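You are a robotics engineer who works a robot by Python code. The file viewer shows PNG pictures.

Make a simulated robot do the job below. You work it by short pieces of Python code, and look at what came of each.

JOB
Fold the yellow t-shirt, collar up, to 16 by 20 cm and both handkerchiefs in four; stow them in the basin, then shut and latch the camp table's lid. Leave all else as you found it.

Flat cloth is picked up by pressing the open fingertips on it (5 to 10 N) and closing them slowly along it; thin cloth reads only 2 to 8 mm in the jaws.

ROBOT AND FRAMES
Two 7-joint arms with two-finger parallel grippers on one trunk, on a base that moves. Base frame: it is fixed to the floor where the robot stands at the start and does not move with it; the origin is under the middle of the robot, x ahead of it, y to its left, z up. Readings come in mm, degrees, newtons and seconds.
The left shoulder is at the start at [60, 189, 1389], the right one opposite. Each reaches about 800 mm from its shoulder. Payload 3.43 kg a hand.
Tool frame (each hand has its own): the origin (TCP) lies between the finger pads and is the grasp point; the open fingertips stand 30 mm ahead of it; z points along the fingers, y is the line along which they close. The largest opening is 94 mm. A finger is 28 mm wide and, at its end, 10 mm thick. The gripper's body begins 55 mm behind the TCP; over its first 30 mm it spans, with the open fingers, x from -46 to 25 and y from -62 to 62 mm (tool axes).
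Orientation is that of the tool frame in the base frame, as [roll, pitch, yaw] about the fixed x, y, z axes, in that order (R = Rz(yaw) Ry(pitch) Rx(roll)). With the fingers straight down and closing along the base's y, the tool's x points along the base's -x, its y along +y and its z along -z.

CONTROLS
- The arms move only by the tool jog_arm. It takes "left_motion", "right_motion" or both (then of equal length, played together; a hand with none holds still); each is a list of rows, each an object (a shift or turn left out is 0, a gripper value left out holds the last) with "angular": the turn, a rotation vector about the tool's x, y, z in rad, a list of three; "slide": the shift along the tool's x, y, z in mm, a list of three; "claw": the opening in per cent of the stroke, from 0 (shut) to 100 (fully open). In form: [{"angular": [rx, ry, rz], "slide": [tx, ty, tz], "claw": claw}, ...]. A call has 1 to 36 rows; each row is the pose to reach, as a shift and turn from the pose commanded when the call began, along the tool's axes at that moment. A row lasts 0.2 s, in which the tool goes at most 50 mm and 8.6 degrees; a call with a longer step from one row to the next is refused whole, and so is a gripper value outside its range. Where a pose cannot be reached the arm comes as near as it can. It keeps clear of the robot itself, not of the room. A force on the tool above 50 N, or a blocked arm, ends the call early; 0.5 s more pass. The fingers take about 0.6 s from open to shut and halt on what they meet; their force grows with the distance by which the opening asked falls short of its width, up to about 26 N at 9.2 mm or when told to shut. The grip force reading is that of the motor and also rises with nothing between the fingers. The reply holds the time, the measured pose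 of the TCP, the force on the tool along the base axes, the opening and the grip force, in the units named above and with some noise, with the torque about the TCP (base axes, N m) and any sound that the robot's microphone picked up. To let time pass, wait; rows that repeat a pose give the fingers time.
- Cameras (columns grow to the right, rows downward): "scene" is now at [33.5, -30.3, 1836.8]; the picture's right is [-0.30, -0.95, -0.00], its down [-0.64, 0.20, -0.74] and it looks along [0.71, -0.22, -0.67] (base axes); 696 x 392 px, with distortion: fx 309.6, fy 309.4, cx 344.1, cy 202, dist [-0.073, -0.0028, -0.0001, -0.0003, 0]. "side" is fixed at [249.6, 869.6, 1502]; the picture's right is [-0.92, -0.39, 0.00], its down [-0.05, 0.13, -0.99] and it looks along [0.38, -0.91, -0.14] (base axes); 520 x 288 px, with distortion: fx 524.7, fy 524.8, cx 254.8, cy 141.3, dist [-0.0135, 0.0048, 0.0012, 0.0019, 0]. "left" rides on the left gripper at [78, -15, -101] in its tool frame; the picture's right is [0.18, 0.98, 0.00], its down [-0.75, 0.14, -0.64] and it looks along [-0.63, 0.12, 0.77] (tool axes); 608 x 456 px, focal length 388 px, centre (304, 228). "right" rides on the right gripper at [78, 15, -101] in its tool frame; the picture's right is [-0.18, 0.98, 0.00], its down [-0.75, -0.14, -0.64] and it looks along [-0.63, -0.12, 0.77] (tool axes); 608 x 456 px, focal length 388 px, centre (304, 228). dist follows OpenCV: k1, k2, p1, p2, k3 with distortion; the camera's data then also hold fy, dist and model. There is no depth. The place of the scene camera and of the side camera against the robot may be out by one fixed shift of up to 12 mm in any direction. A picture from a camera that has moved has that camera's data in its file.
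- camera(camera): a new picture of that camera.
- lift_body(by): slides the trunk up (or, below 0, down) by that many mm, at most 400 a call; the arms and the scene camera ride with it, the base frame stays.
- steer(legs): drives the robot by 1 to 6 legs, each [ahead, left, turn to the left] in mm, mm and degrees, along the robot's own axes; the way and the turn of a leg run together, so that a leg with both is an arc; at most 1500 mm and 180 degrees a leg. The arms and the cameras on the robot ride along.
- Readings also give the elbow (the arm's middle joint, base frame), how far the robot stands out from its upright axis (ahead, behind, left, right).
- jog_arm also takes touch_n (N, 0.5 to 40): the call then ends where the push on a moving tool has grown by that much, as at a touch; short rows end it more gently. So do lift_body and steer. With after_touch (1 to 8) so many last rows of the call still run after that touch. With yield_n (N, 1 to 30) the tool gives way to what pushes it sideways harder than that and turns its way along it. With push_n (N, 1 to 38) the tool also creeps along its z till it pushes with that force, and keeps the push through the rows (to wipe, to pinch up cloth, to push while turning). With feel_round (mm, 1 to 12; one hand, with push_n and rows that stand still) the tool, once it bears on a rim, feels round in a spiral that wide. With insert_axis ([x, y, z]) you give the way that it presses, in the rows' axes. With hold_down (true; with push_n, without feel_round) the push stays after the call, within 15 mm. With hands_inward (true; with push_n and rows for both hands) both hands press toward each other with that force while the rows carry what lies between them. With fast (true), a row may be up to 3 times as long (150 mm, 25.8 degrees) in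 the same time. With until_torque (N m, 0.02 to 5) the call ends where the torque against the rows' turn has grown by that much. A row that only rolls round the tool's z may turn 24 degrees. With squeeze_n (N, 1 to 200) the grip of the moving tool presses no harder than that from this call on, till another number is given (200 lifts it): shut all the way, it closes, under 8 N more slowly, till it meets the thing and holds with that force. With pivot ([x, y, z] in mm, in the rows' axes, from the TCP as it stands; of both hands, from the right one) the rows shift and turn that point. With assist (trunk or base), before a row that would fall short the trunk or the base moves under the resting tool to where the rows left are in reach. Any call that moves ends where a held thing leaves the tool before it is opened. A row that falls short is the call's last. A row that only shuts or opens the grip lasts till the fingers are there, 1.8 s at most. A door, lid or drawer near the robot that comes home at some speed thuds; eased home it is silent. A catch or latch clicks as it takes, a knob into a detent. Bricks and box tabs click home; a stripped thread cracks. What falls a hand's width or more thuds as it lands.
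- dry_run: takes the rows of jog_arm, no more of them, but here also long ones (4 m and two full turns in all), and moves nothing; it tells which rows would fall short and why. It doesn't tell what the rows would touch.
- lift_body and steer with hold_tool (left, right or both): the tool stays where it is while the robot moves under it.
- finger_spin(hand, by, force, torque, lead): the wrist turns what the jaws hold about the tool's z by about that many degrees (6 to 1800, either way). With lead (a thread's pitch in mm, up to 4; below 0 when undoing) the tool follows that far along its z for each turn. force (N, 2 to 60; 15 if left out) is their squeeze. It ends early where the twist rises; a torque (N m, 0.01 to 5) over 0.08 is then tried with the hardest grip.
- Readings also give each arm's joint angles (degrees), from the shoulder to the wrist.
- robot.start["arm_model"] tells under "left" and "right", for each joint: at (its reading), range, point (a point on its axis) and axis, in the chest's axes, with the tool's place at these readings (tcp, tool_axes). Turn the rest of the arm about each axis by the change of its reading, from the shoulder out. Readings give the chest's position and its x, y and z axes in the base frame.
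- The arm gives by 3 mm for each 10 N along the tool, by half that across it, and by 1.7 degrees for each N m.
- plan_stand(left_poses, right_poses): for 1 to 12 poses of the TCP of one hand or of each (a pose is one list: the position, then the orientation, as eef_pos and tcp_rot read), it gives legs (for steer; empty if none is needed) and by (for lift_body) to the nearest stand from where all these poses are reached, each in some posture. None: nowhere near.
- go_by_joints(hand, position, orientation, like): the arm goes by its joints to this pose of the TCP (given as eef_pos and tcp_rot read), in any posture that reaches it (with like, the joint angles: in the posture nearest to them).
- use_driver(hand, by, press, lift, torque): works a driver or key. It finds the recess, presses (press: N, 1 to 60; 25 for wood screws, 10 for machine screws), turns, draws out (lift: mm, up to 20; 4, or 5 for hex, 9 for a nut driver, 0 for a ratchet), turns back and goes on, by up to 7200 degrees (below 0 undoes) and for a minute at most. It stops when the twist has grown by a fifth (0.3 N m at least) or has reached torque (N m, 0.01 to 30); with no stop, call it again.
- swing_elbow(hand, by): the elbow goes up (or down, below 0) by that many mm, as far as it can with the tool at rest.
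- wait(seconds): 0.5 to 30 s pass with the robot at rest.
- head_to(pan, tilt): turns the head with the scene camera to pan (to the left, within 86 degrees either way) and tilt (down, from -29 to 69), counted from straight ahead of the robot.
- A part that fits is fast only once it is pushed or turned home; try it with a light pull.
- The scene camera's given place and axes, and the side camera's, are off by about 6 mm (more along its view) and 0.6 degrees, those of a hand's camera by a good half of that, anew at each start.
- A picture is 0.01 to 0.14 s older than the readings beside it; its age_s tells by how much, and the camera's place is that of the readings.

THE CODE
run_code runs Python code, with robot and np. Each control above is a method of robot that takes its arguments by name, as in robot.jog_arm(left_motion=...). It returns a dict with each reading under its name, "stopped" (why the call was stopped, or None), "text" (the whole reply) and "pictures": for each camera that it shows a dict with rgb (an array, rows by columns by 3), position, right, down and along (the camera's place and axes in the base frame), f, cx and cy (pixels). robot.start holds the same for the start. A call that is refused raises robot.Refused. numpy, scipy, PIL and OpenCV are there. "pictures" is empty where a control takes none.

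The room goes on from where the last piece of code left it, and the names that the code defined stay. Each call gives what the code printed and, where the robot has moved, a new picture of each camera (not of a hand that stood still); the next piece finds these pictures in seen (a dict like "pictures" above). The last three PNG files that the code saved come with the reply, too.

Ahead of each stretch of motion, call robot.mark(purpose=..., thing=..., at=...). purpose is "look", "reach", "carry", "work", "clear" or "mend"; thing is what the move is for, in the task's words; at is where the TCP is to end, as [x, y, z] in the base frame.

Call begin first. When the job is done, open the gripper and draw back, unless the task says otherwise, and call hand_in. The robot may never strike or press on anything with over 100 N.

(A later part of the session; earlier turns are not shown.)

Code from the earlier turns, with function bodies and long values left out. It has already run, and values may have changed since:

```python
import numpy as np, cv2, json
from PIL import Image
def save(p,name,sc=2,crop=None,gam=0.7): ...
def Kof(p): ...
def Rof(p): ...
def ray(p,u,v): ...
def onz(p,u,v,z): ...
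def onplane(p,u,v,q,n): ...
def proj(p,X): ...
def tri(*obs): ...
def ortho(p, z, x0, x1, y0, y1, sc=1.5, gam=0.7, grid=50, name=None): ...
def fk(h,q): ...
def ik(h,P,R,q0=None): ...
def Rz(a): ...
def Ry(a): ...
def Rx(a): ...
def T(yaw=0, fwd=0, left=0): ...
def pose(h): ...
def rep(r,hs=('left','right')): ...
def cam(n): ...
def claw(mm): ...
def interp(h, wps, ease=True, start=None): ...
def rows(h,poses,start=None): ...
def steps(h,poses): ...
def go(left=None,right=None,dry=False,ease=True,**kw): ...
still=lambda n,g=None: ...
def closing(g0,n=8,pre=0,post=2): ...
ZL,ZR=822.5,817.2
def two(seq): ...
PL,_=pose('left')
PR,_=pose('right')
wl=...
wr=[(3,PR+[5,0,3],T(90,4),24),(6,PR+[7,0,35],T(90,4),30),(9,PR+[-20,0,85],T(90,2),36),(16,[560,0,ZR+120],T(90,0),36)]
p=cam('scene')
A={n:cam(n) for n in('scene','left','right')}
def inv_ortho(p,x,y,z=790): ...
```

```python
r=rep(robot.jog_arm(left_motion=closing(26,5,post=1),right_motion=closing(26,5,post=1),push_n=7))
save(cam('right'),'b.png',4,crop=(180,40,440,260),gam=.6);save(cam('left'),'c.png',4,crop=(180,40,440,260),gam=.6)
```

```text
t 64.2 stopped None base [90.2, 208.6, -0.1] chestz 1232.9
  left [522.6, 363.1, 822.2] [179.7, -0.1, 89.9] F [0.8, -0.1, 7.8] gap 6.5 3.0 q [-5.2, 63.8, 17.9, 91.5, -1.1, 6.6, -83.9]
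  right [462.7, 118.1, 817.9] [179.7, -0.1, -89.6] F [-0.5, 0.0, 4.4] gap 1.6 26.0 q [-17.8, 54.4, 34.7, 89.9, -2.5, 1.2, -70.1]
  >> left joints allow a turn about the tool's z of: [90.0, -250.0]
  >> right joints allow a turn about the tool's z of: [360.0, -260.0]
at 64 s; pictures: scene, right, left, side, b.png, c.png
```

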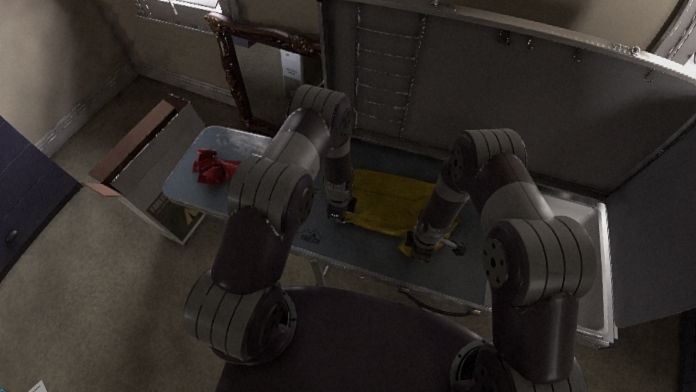

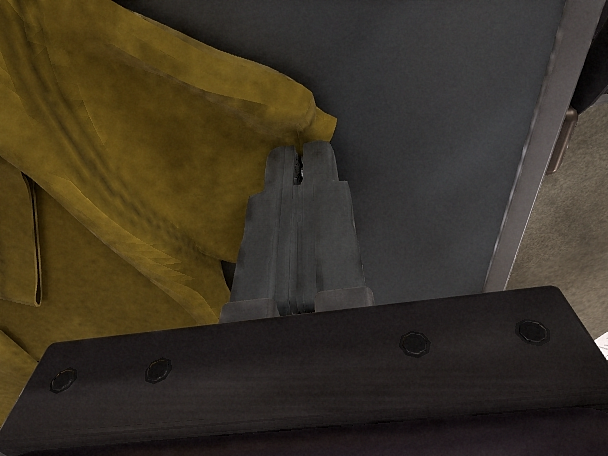

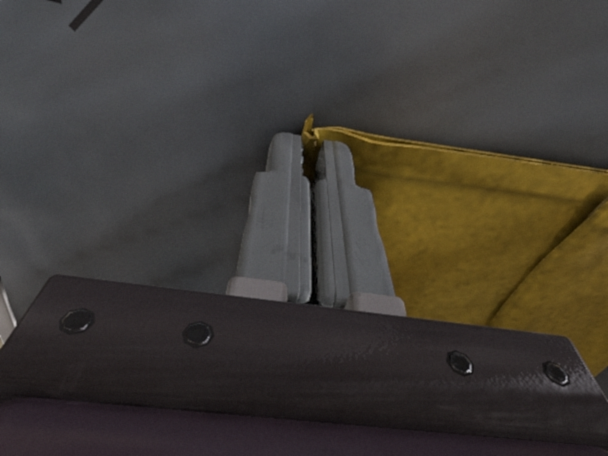

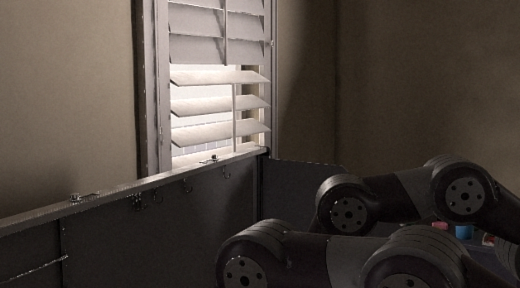

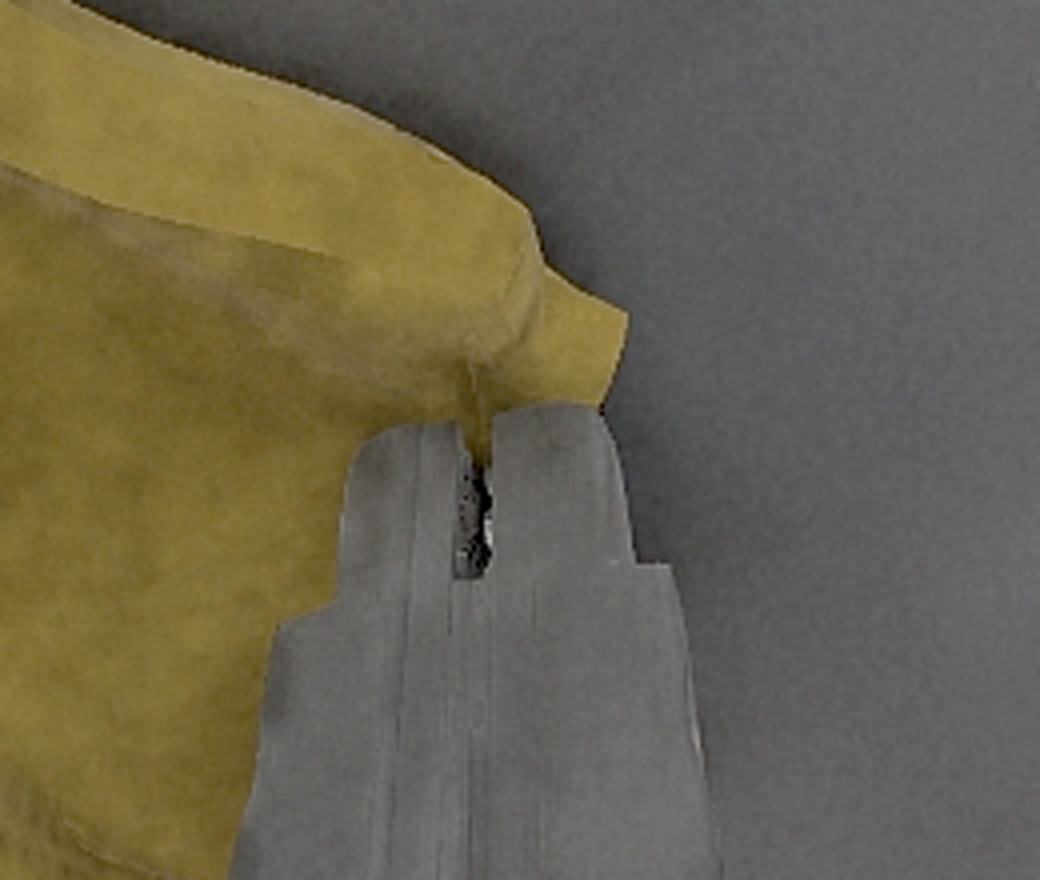

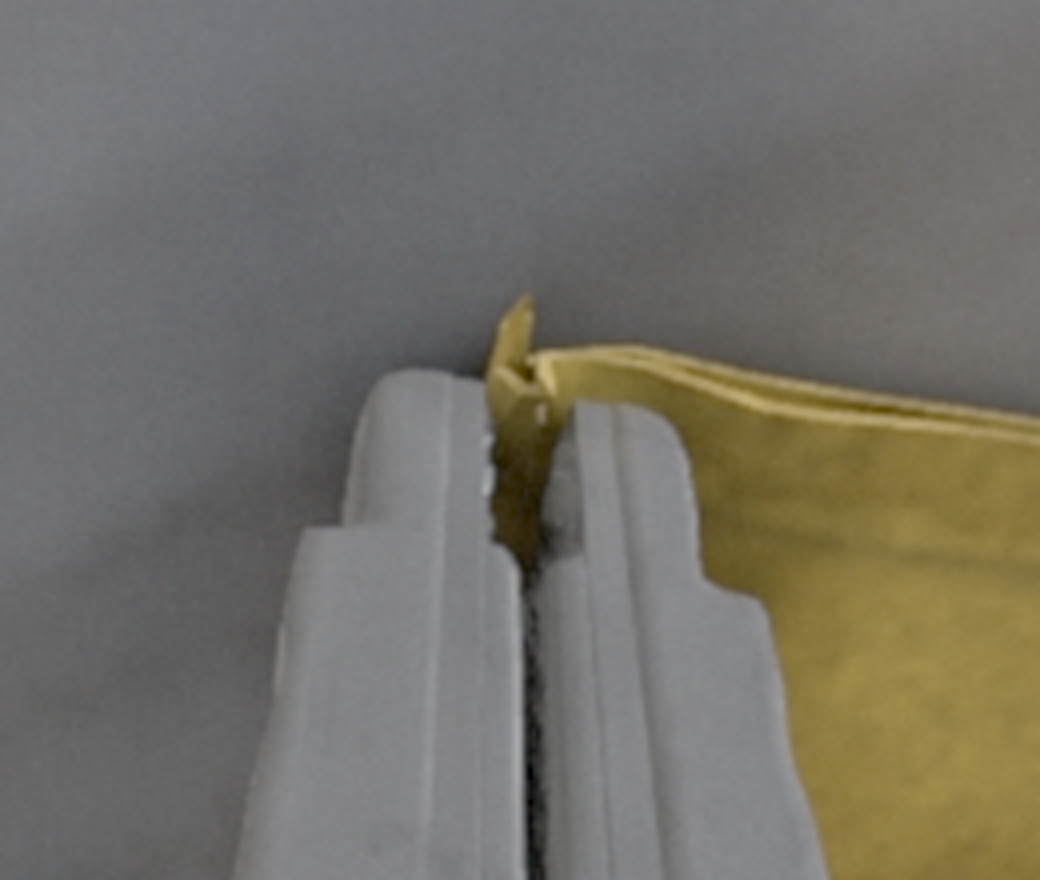

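```python
robot.mark(purpose="work",thing="yellow t-shirt: second side fold",at=[592,363,ZL+12])
wl=[(4,[524,363,ZL+12],T(-90,0),0),(8,[538,363,ZL+26],T(-90,-6),0),(12,[562,363,ZL+32],T(-90,-13),0),(16,[585,363,ZL+25],T(-90,-18),0),(20,[601,363,ZL+12],T(-90,-20),0)]
wr=[(4,[460,114,ZR+28],T(90,0),0),(8,[495,108,ZR+72],T(90,0),0),(12,[562,104,ZR+94],T(90,-2),0),(16,[630,104,ZR+66],T(90,-3),0),(20,[672,104,ZR+18],T(90,-3),0)]
go(wl,wr,dry=True)
r=go(wl,wr)
A={n:cam(n) for n in('scene','left','right')}
ortho(A['scene'],797,400,800,-100,450,2.4,name='a.png',gam=.6)
ortho(A['right'],795,480,780,-80,300,2.6,name='b.png',gam=.6,grid=20)
ortho(A['left'],797,480,780,100,480,2.6,name='c.png',gam=.6,grid=20)
```

```text
left max step (np.float64(6.8), np.float64(1.9))
right max step (np.float64(21.0), np.float64(0.7))
left hand would fall short: row 18, 19, 20 (row 18: joint 6 at its end (1 is at the shoulder); short by 5.0 mm and 0.0 degrees; no clear posture reaches the last pose from here; it does with the base 100.0 mm ahead and 0.0 to the left; it does with the tool turned by [10.0, -11.0, -4.0] degrees about the base axes; with assist the robot looks for a place from which the rows are in reach)
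t 68.4 stopped None base [90.2, 208.6, -0.1] chestz 1236.7
  left [589.9, 362.9, 839.8] [-161.2, 0.3, 89.9] F [0.2, 0.1, 0.0] gap 2.5 25.8 q [-3.7, 82.4, 3.3, 58.7, 1.7, 54.2, -87.7]
  right [656.4, 103.0, 852.8] [177.2, -0.1, -90.2] F [-0.2, -0.2, 0.2] gap 1.6 26.2 q [-9.3, 79.3, 7.5, 52.4, 0.5, 43.5, -80.8]
  >> left hand out of reach, approached as far as the arm can: row 18 (row 18: joint 6 at its end (1 is at the shoulder); short by 5.0 mm and 0.0 degrees)
  >> left joints allow a turn about the tool's z of: [80.0, -260.0]
  >> right joints allow a turn about the tool's z of: [250.0, -90.0]
at 69 s; pictures: scene, right, left, side, a.png, b.png, c.png
```

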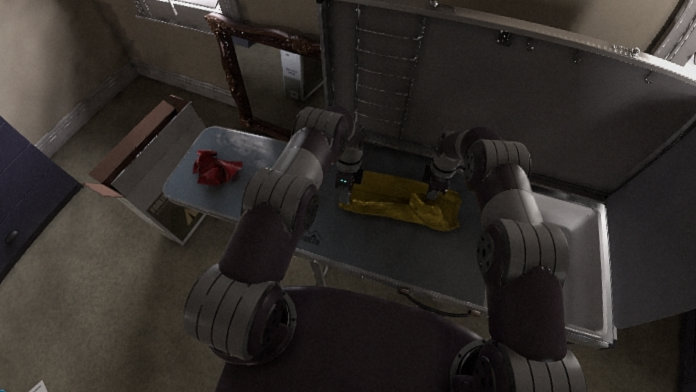

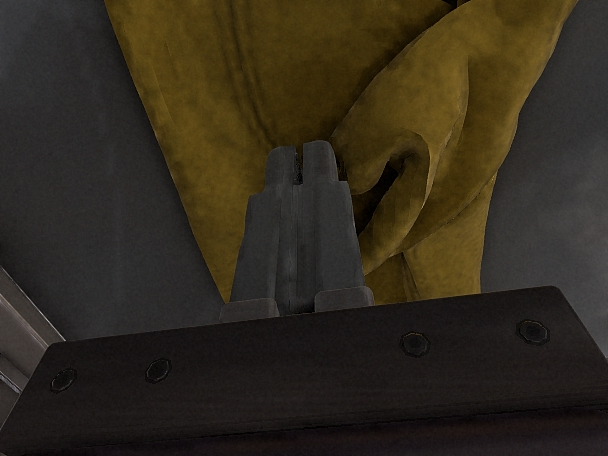

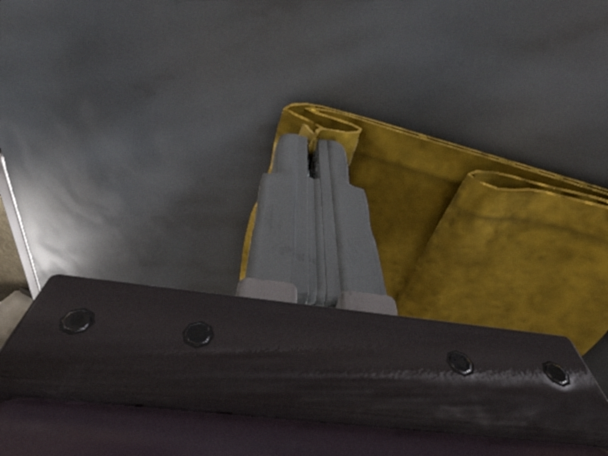

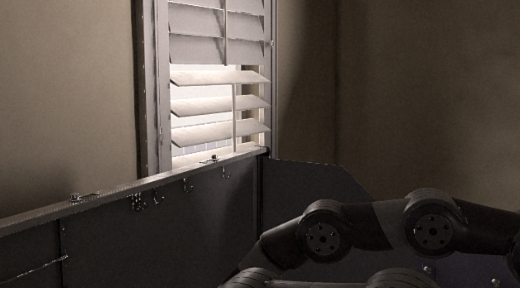

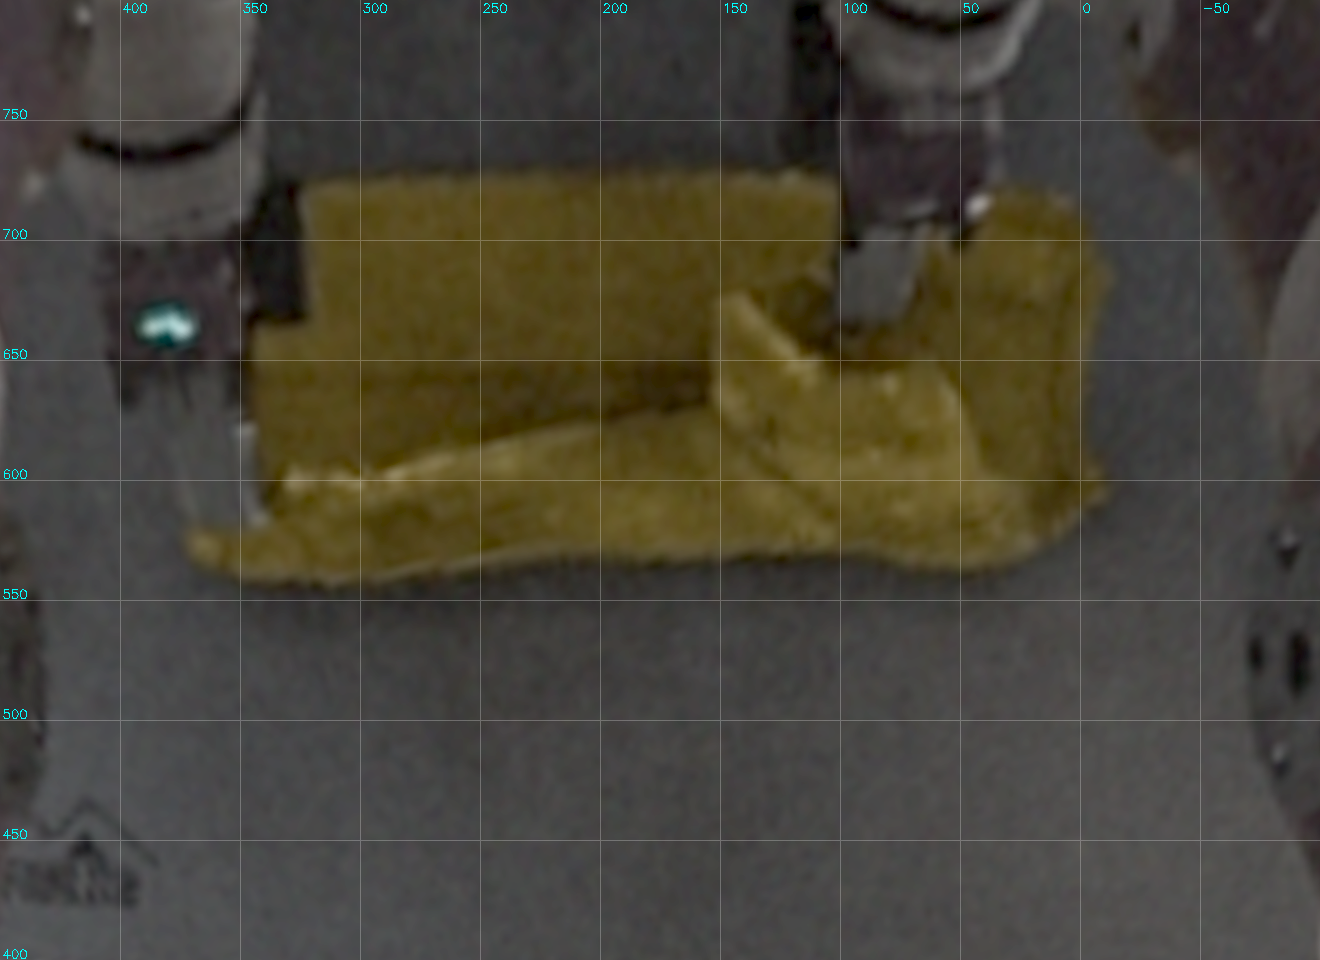

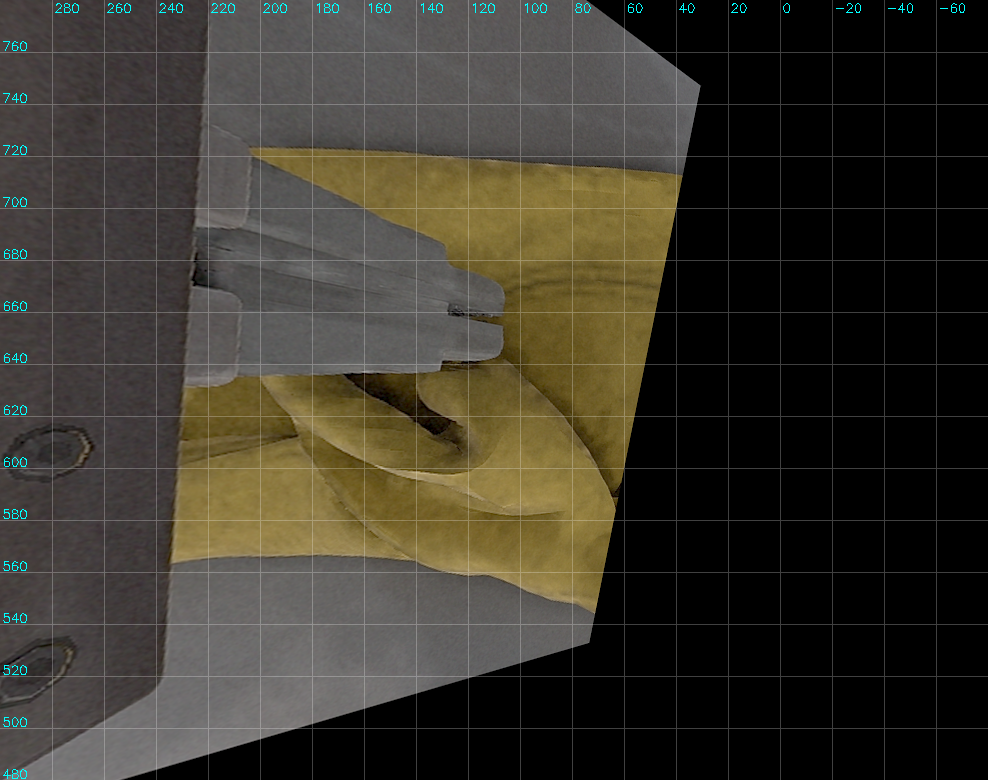

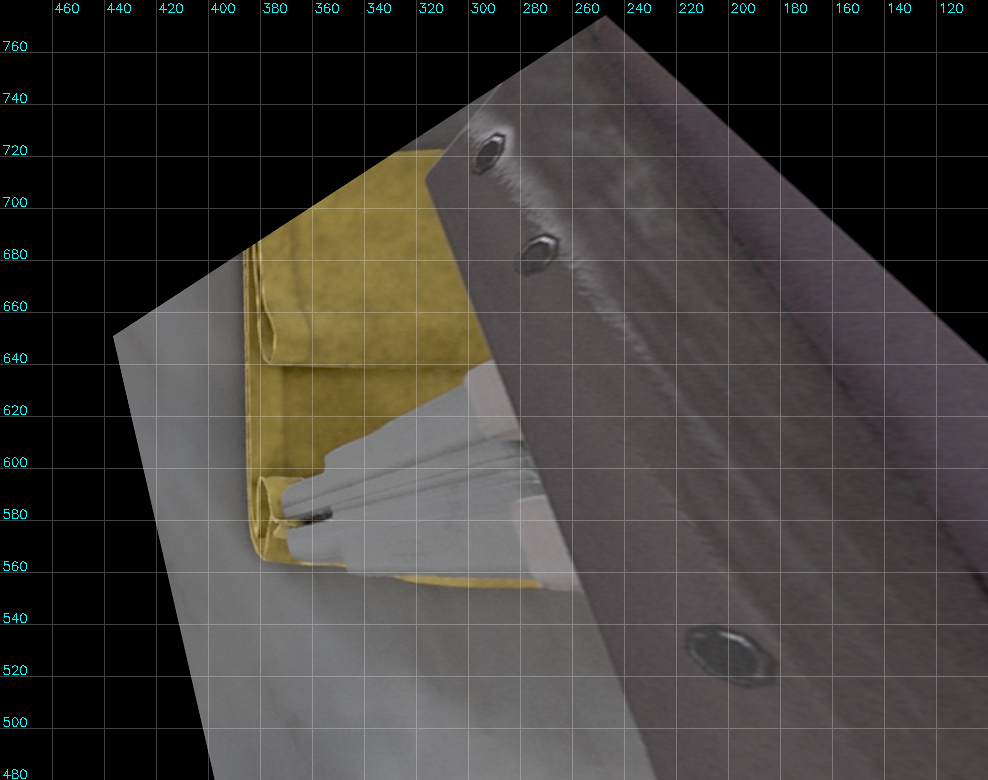

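```python
def dry(left=None,right=None,ease=True):
    a={};ok=True
    for h,w in(('left',left),('right',right)):
        if w is not None:
            ps=interp(h,w,ease);a[h+'_motion']=rows(h,ps);st=steps(h,ps)
            if st[0]>49.5 or st[1]>8.5: print(h,'step too long',st);ok=False
    t=robot.dry_run(**a)['text']
    if 'every row is in reach' not in t: print(t);ok=False
    return ok
def mv(left=None,right=None,ease=True,**kw):
    if not dry(left,right,ease): raise RuntimeError('dry run failed')
    return go(left,right,ease=ease,**kw)
r=mv([(7,[605,363,ZL+12],T(-90,-14),0)],[(7,[686,100,ZR+18],T(90,-1),0)])
A={n:cam(n) for n in('scene','left','right')}
ortho(A['scene'],797,400,800,-100,450,2.4,name='a.png',gam=.6)
ortho(A['right'],795,480,780,-80,300,2.6,name='b.png',gam=.6,grid=20)
ortho(A['left'],797,480,780,100,480,2.6,name='c.png',gam=.6,grid=20)
```

```text
t 71.1 stopped None base [90.2, 208.6, -0.1] chestz 1236.7
  left [605.6, 363.4, 834.5] [-165.5, 0.0, 89.9] F [-0.4, 0.0, 0.4] gap 2.5 25.9 q [-3.8, 82.5, 3.6, 58.2, 1.2, 50.0, -87.2]
  right [686.1, 99.6, 835.5] [178.8, 0.2, -90.3] F [-0.3, 0.0, 0.0] gap 1.6 26.1 q [-8.5, 90.9, 1.3, 38.8, 0.4, 50.0, -81.5]
  >> left joints allow a turn about the tool's z of: [80.0, -260.0]
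  >> right joints allow a turn about the tool's z of: [250.0, -90.0]
at 71 s; pictures: scene, right, left, side, a.png, b.png, c.png
```

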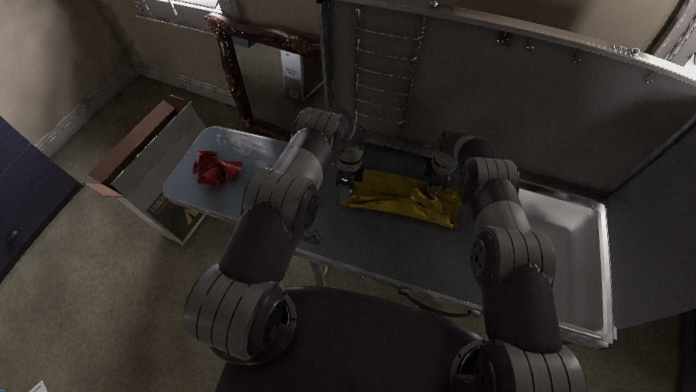

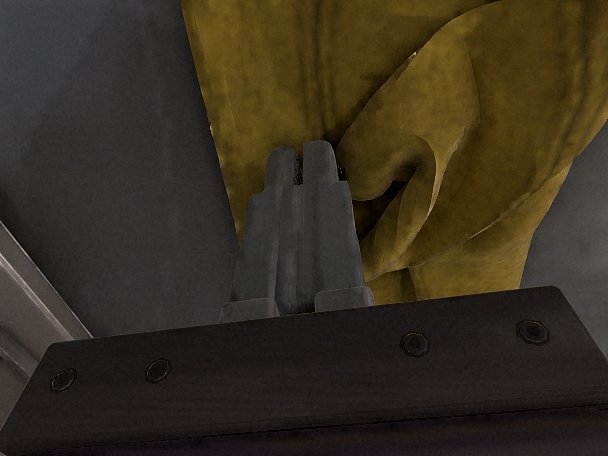

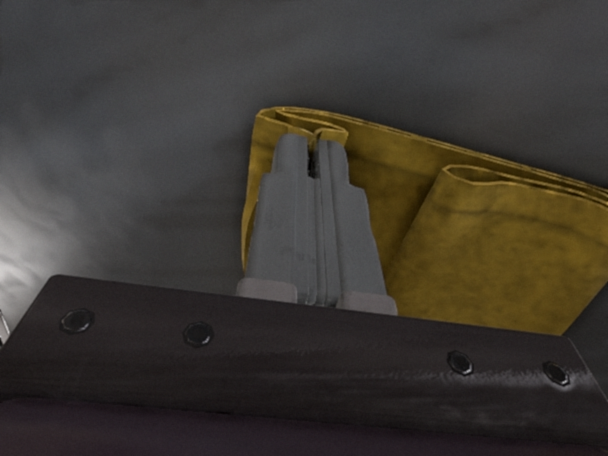

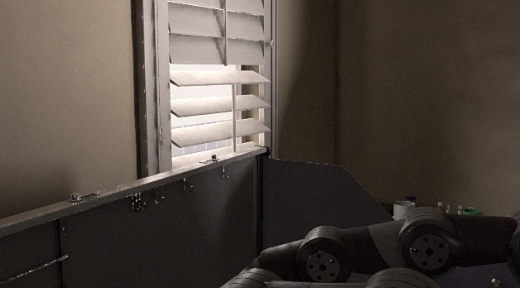

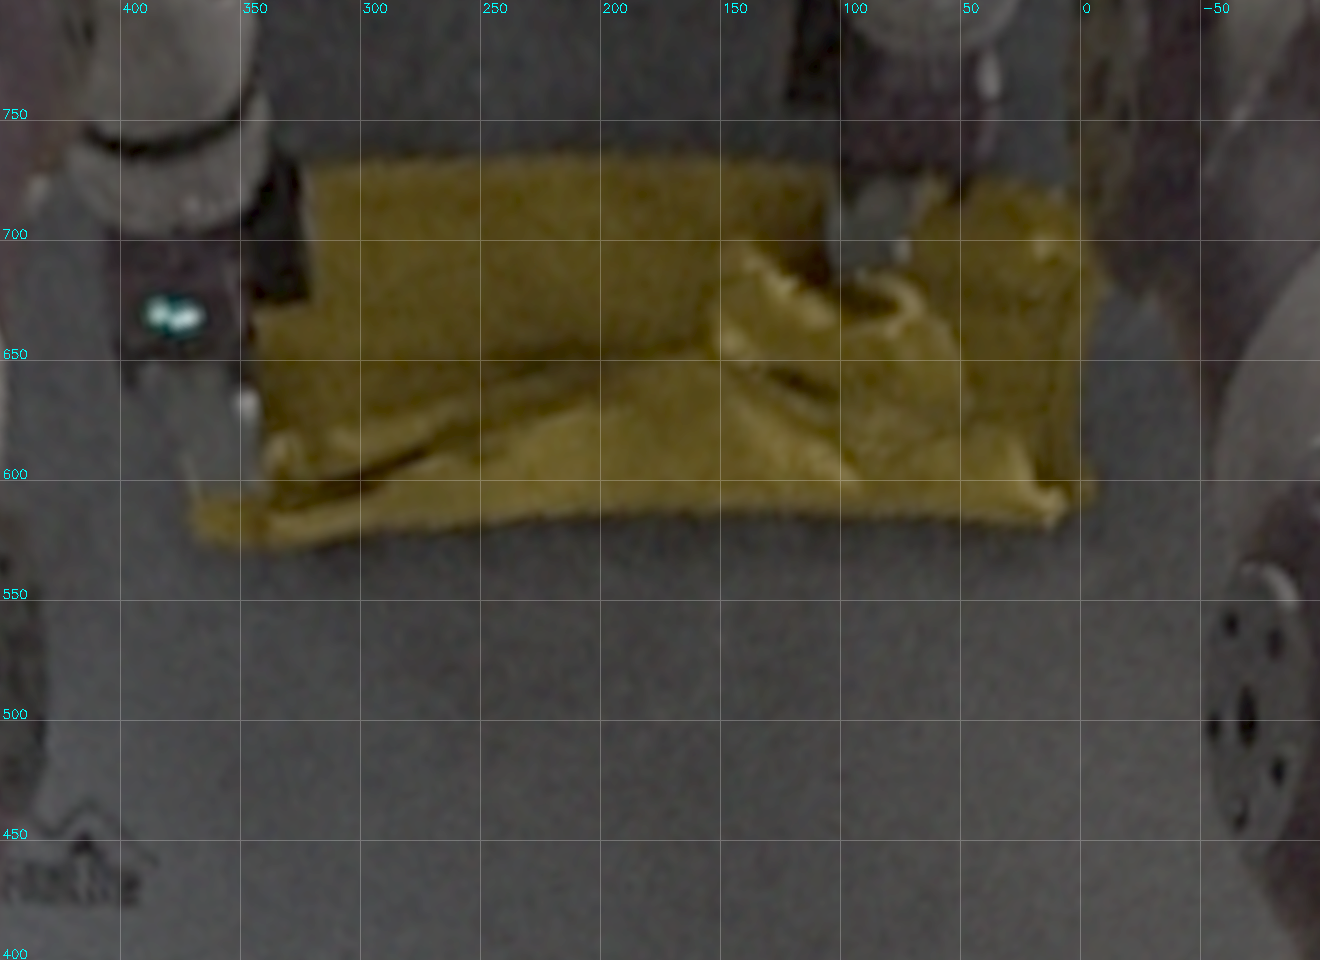

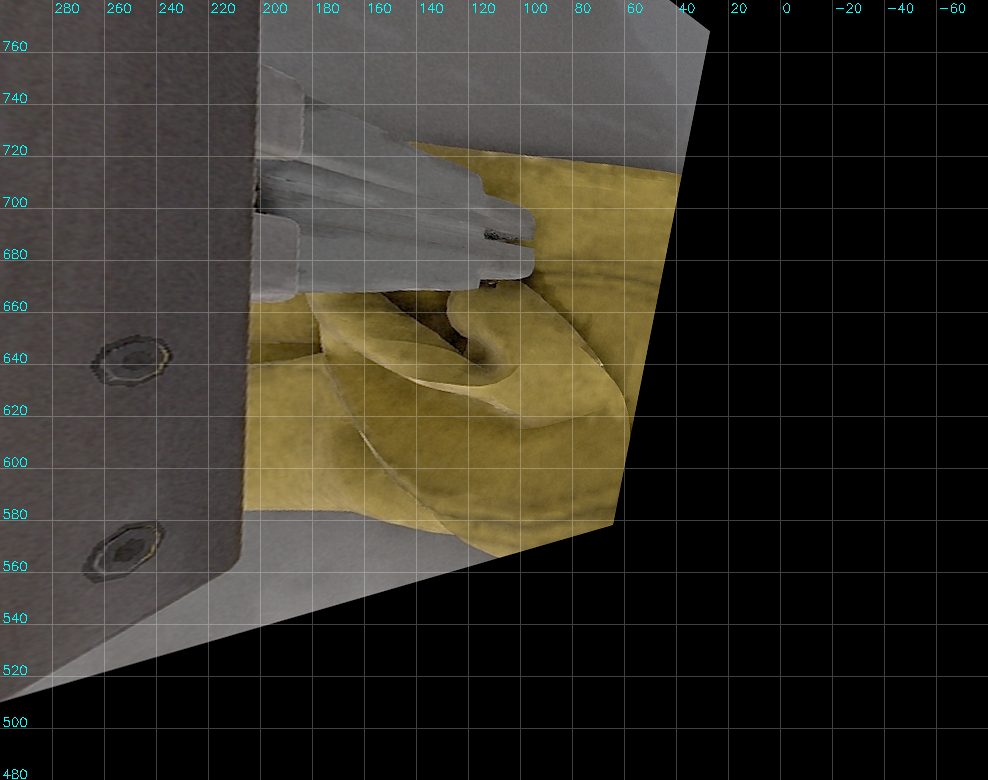

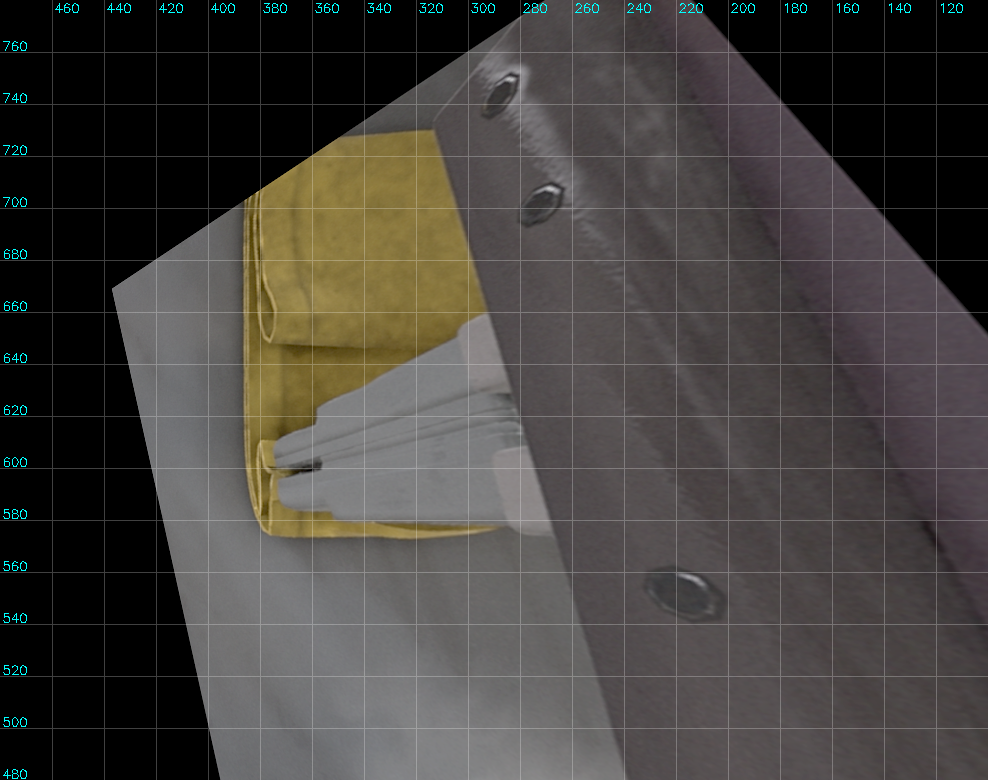

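```python
r=mv([(6,[599,363,ZL+11],T(-90,-14),0)],[(6,[660,98,ZR+22],T(90,-3),0)])
robot.mark(purpose="clear",thing="yellow t-shirt",at=[640,400,ZL+110])
r=mv([(3,[604,363,ZL+13],T(-90,-13),18),(6,[620,363,ZL+20],T(-90,-9),24),(9,[630,370,ZL+55],T(-90,-4),30),(14,[640,400,ZL+120],T(-90,0),30)],
     [(3,[666,98,ZR+26],T(90,-2),18),(6,[684,98,ZR+36],T(90,0),24),(9,[686,90,ZR+70],T(90,2),30),(14,[640,-10,ZR+140],T(90,0),30)])
A={n:cam(n) for n in('scene','left','right')}
ortho(A['scene'],797,400,800,-100,450,2.4,name='a.png',gam=.6)
ortho(A['right'],795,480,780,-80,300,2.6,name='b.png',gam=.6,grid=20)
ortho(A['left'],797,480,780,100,480,2.6,name='c.png',gam=.6,grid=20)
```

```text
t 72.6 stopped None base [90.2, 208.6, -0.1] chestz 1236.7
  left [599.8, 362.4, 833.2] [-166.0, -0.1, 90.4] F [0.2, -0.1, 0.7] gap 2.5 25.7 q [-3.9, 80.9, 4.8, 60.5, 1.2, 47.7, -86.6]
  right [659.1, 98.2, 839.5] [177.0, -0.3, -89.8] F [0.0, -0.3, 0.1] gap 1.6 25.6 q [-8.9, 82.6, 6.7, 48.9, 0.2, 44.5, -81.5]
  >> left joints allow a turn about the tool's z of: [80.0, -260.0]
  >> right joints allow a turn about the tool's z of: [250.0, -90.0]
t 76.4 stopped None base [90.2, 208.6, -0.1] chestz 1236.7
  left [639.5, 399.9, 942.6] [179.9, -0.2, 90.0] F [0.1, 0.1, 0.1] gap 30.4 0.0 q [0.4, 59.6, 8.0, 75.9, -0.4, 36.3, -90.0]
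  right [639.9, -10.1, 956.2] [-179.8, 0.2, -89.8] F [-0.2, -0.1, 0.0] gap 29.4 0.0 q [3.5, 55.0, 13.9, 72.5, 0.3, 38.2, -93.9]
  >> left joints allow a turn about the tool's z of: [80.0, -260.0]
  >> right joints allow a turn about the tool's z of: [260.0, -80.0]
at 76 s; pictures: scene, right, left, side, a.png, b.png, c.png
```

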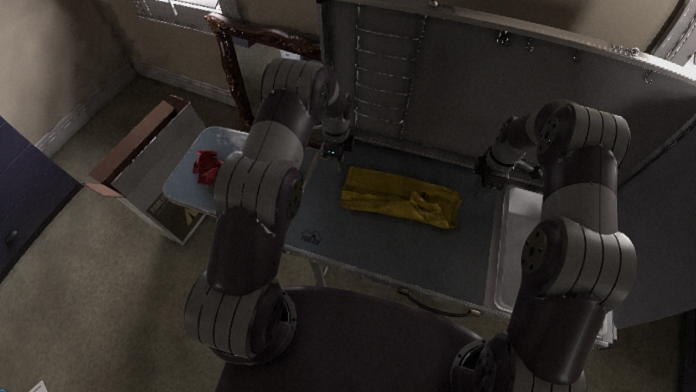

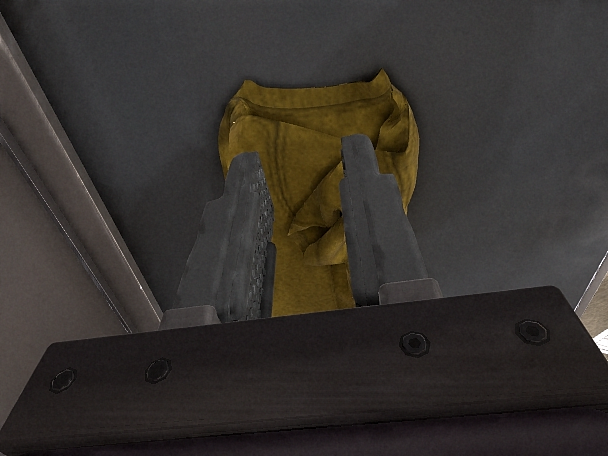

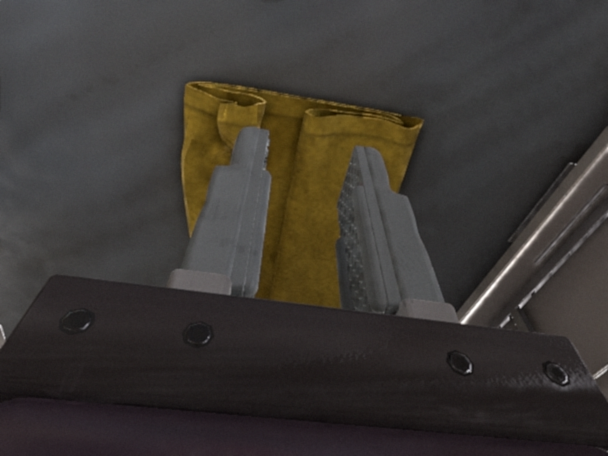

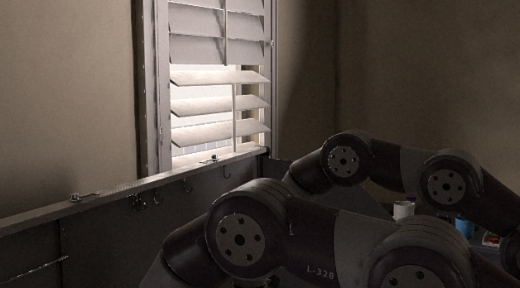

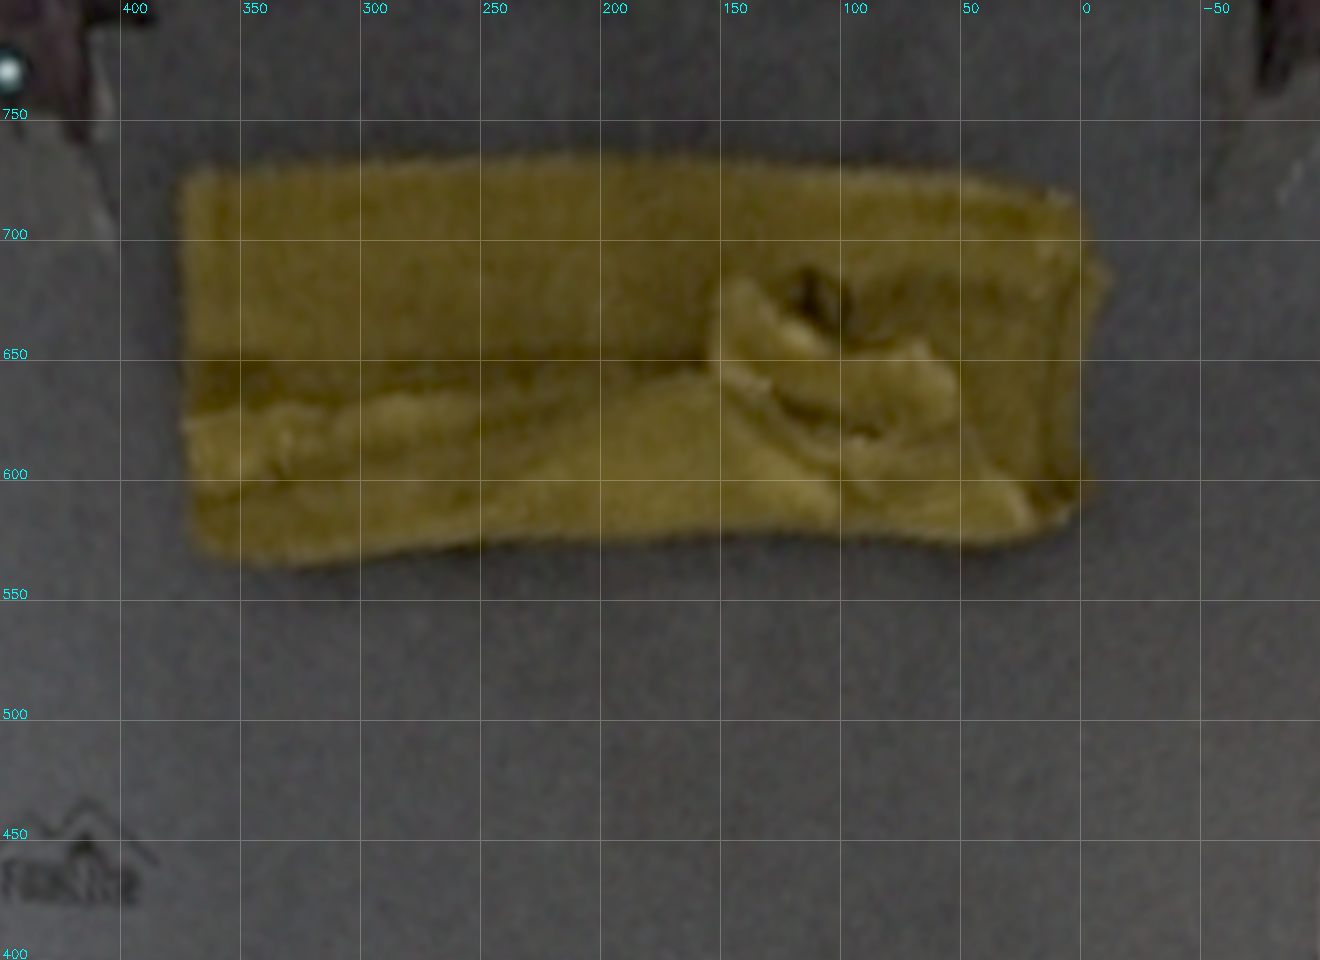

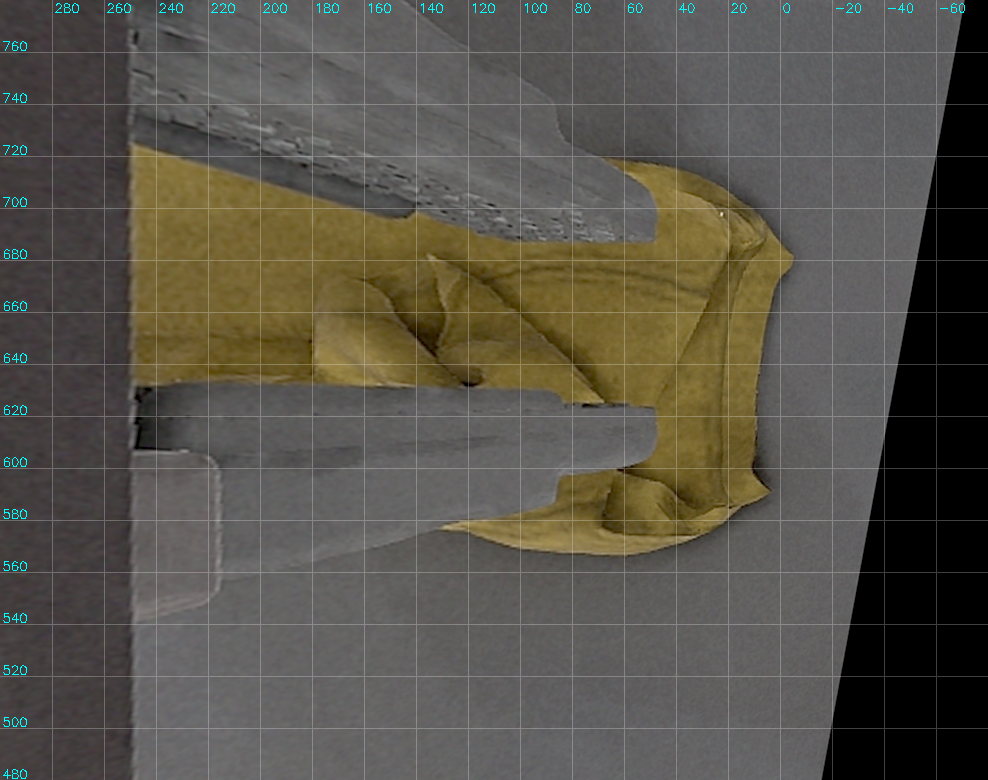

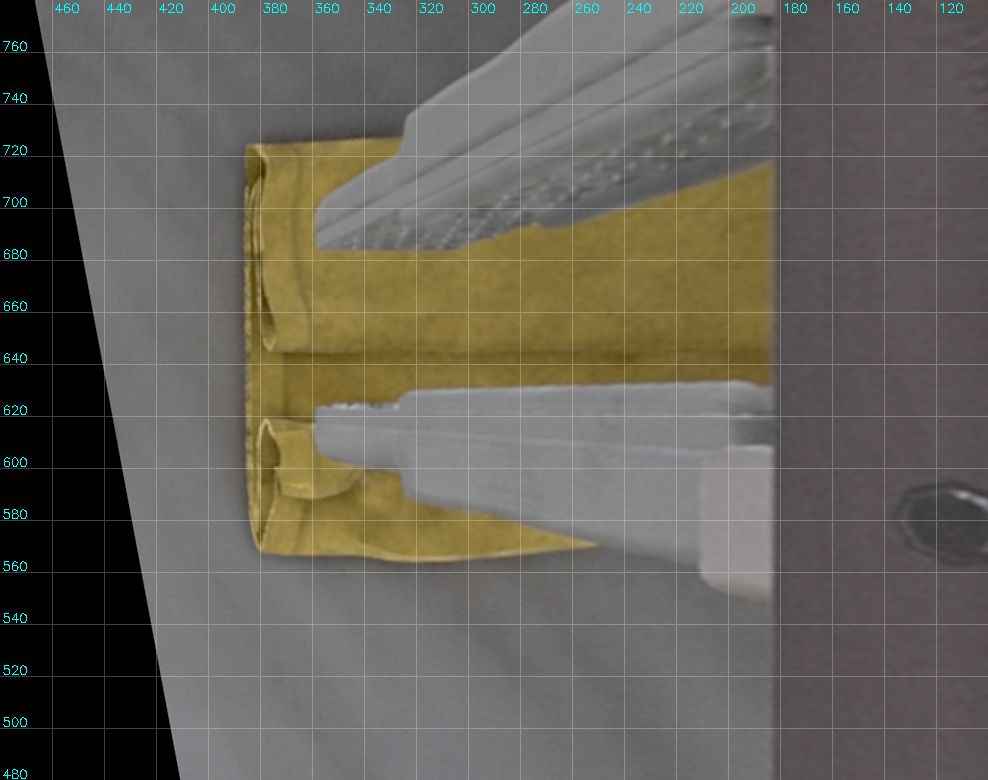

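```python
def avg(n,k=6):
    ps=[cam(n) for _ in range(k)];p=dict(ps[-1]);p['rgb']=np.mean([q['rgb'] for q in ps],0).astype(np.float32);return p
def save(p,name,sc=2,crop=None,gam=0.7,norm=False):
    im=p['rgb'] if isinstance(p,dict) else p
    if crop: im=im[crop[1]:crop[3],crop[0]:crop[2]]
    im=im.astype(np.float32)/255
    if norm: im=im/np.percentile(im,99.5)
    im=cv2.resize(np.clip(im,0,1)**gam,None,fx=sc,fy=sc,interpolation=cv2.INTER_CUBIC)
    Image.fromarray((255*np.clip(im,0,1)).astype(np.uint8)).save(name)
a=avg('right');b=avg('scene')
save(a,'a.png',4.5,crop=(190,50,450,330),gam=.8,norm=True)
save(b,'b.png',10,crop=(335,155,470,240),gam=.9,norm=True)
print(tri((a,289,233),(b,*inv_ortho(A['scene'],687,112,797))))
```

```text
(array([675. , 114.7, 816.1]), [0.7, 0.7])
at 76 s; pictures: a.png, b.png
```

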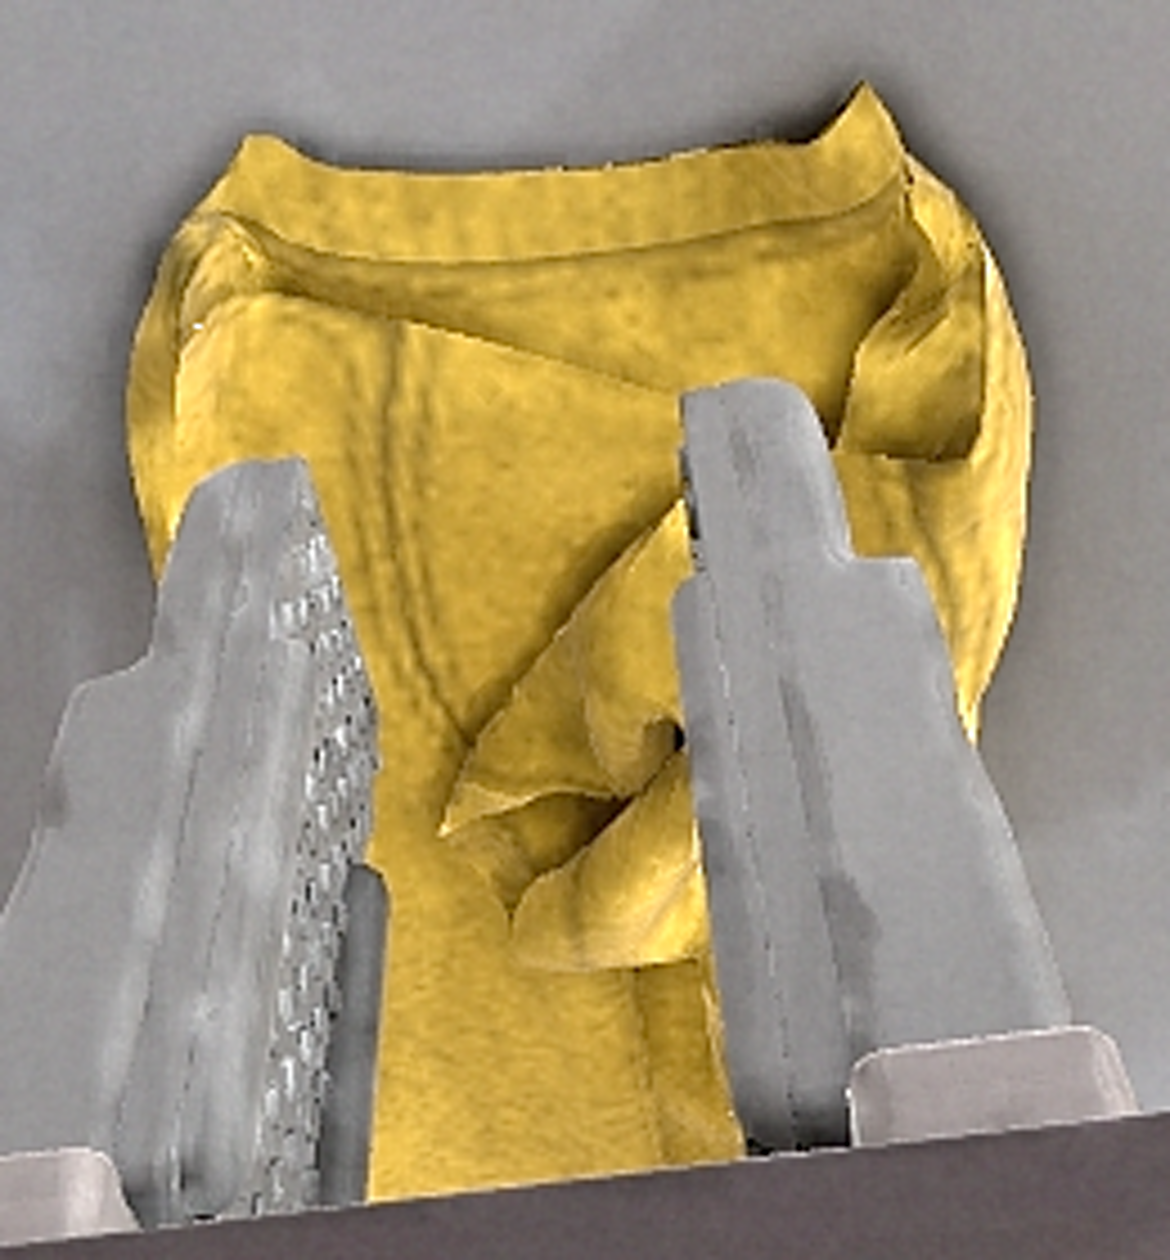

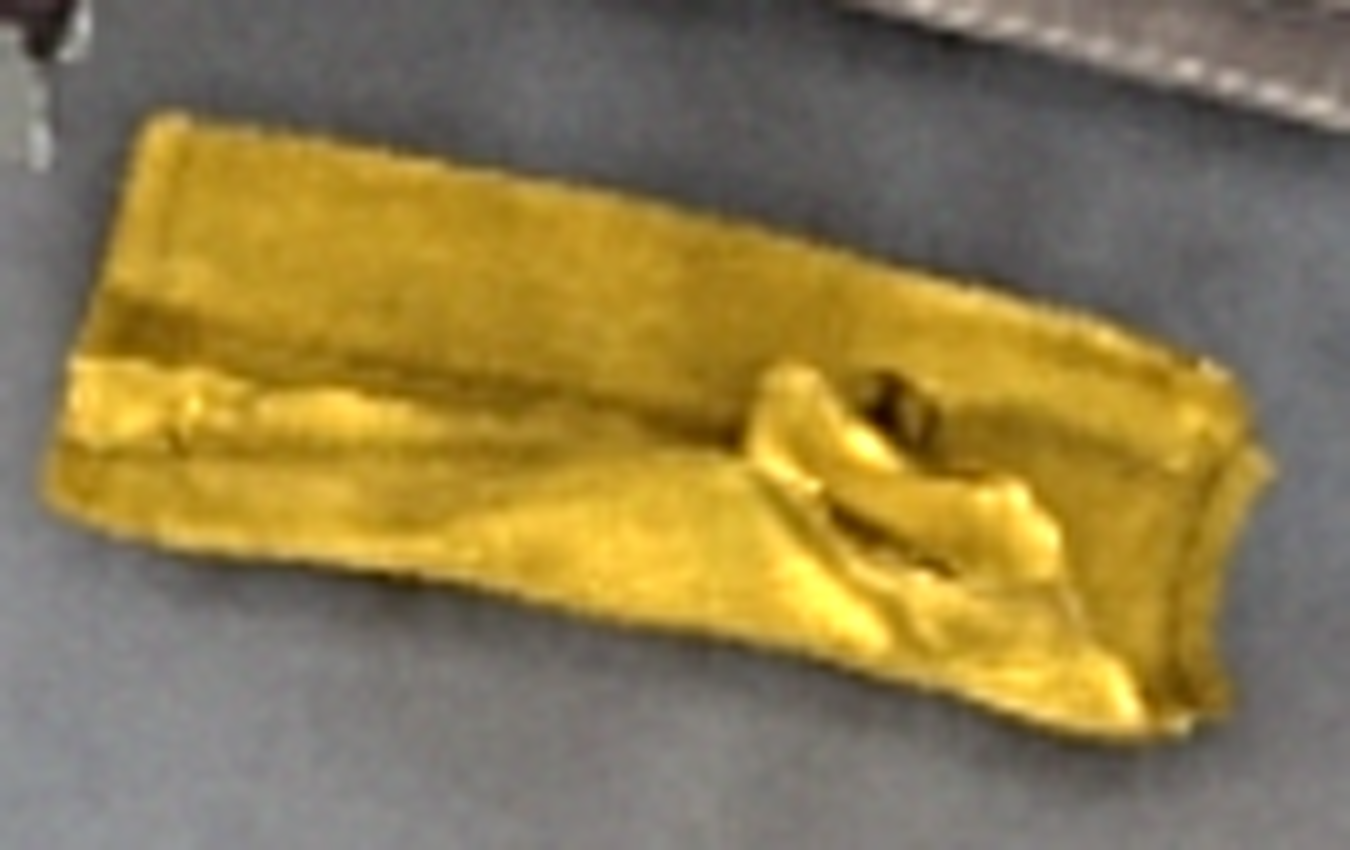

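```python
robot.mark(purpose="reach",thing="yellow t-shirt, hem",at=[648,371,ZR])
rep(robot.steer(legs=[[50,80,0]]))
r=mv([(8,[610,570,1010],T(-50),None),(18,[520,680,1040],T(0),None)],[(9,[660,230,930],T(45),30),(18,[648,370,ZR+55],T(0),30)])
A={n:avg(n,3) for n in('scene','left','right')}
ortho(A['right'],795,520,780,200,480,3.5,name='b.png',gam=.6,grid=20)
save(A['left'],'c.png',2.4,gam=.7)
```

```text
t 78.0 stopped None base [141.8, 289.2, 0.1] chestz 1236.7
  left [690.6, 482.4, 941.6] [-180.0, -0.2, 90.0] F [0.0, 0.4, -0.4] gap 30.4 0.2 q [0.4, 59.6, 7.9, 75.9, -0.4, 36.4, -90.0]
  right [691.2, 72.2, 955.7] [-179.8, 0.1, -89.8] F [-0.1, -0.1, 0.0] gap 29.4 0.1 q [3.4, 55.1, 13.8, 72.5, 0.3, 38.2, -93.9]
t 82.6 stopped None base [141.6, 289.1, 0.1] chestz 1236.7
  left [518.5, 677.9, 1040.7] [-180.0, 0.2, -179.9] F [0.0, 0.5, -0.4] gap 30.4 0.2 q [32.3, 28.5, 15.5, 106.9, 0.1, 28.8, -32.4]
  right [646.8, 367.8, 872.7] [-179.9, -0.2, -179.9] F [0.2, -0.2, -0.2] gap 29.4 0.0 q [-31.0, 74.7, 10.0, 54.0, 0.0, 41.4, 30.9]
  >> left joints allow a turn about the tool's z of: [140.0, -200.0]
  >> right joints allow a turn about the tool's z of: [140.0, -200.0]
code2:32: RuntimeWarning: invalid value encountered in power
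  im=(255*(im/255.)**gam).astype(np.uint8)
code2:32: RuntimeWarning: invalid value encountered in cast
  im=(255*(im/255.)**gam).astype(np.uint8)
at 83 s; pictures: scene, right, left, side, b.png, c.png
```

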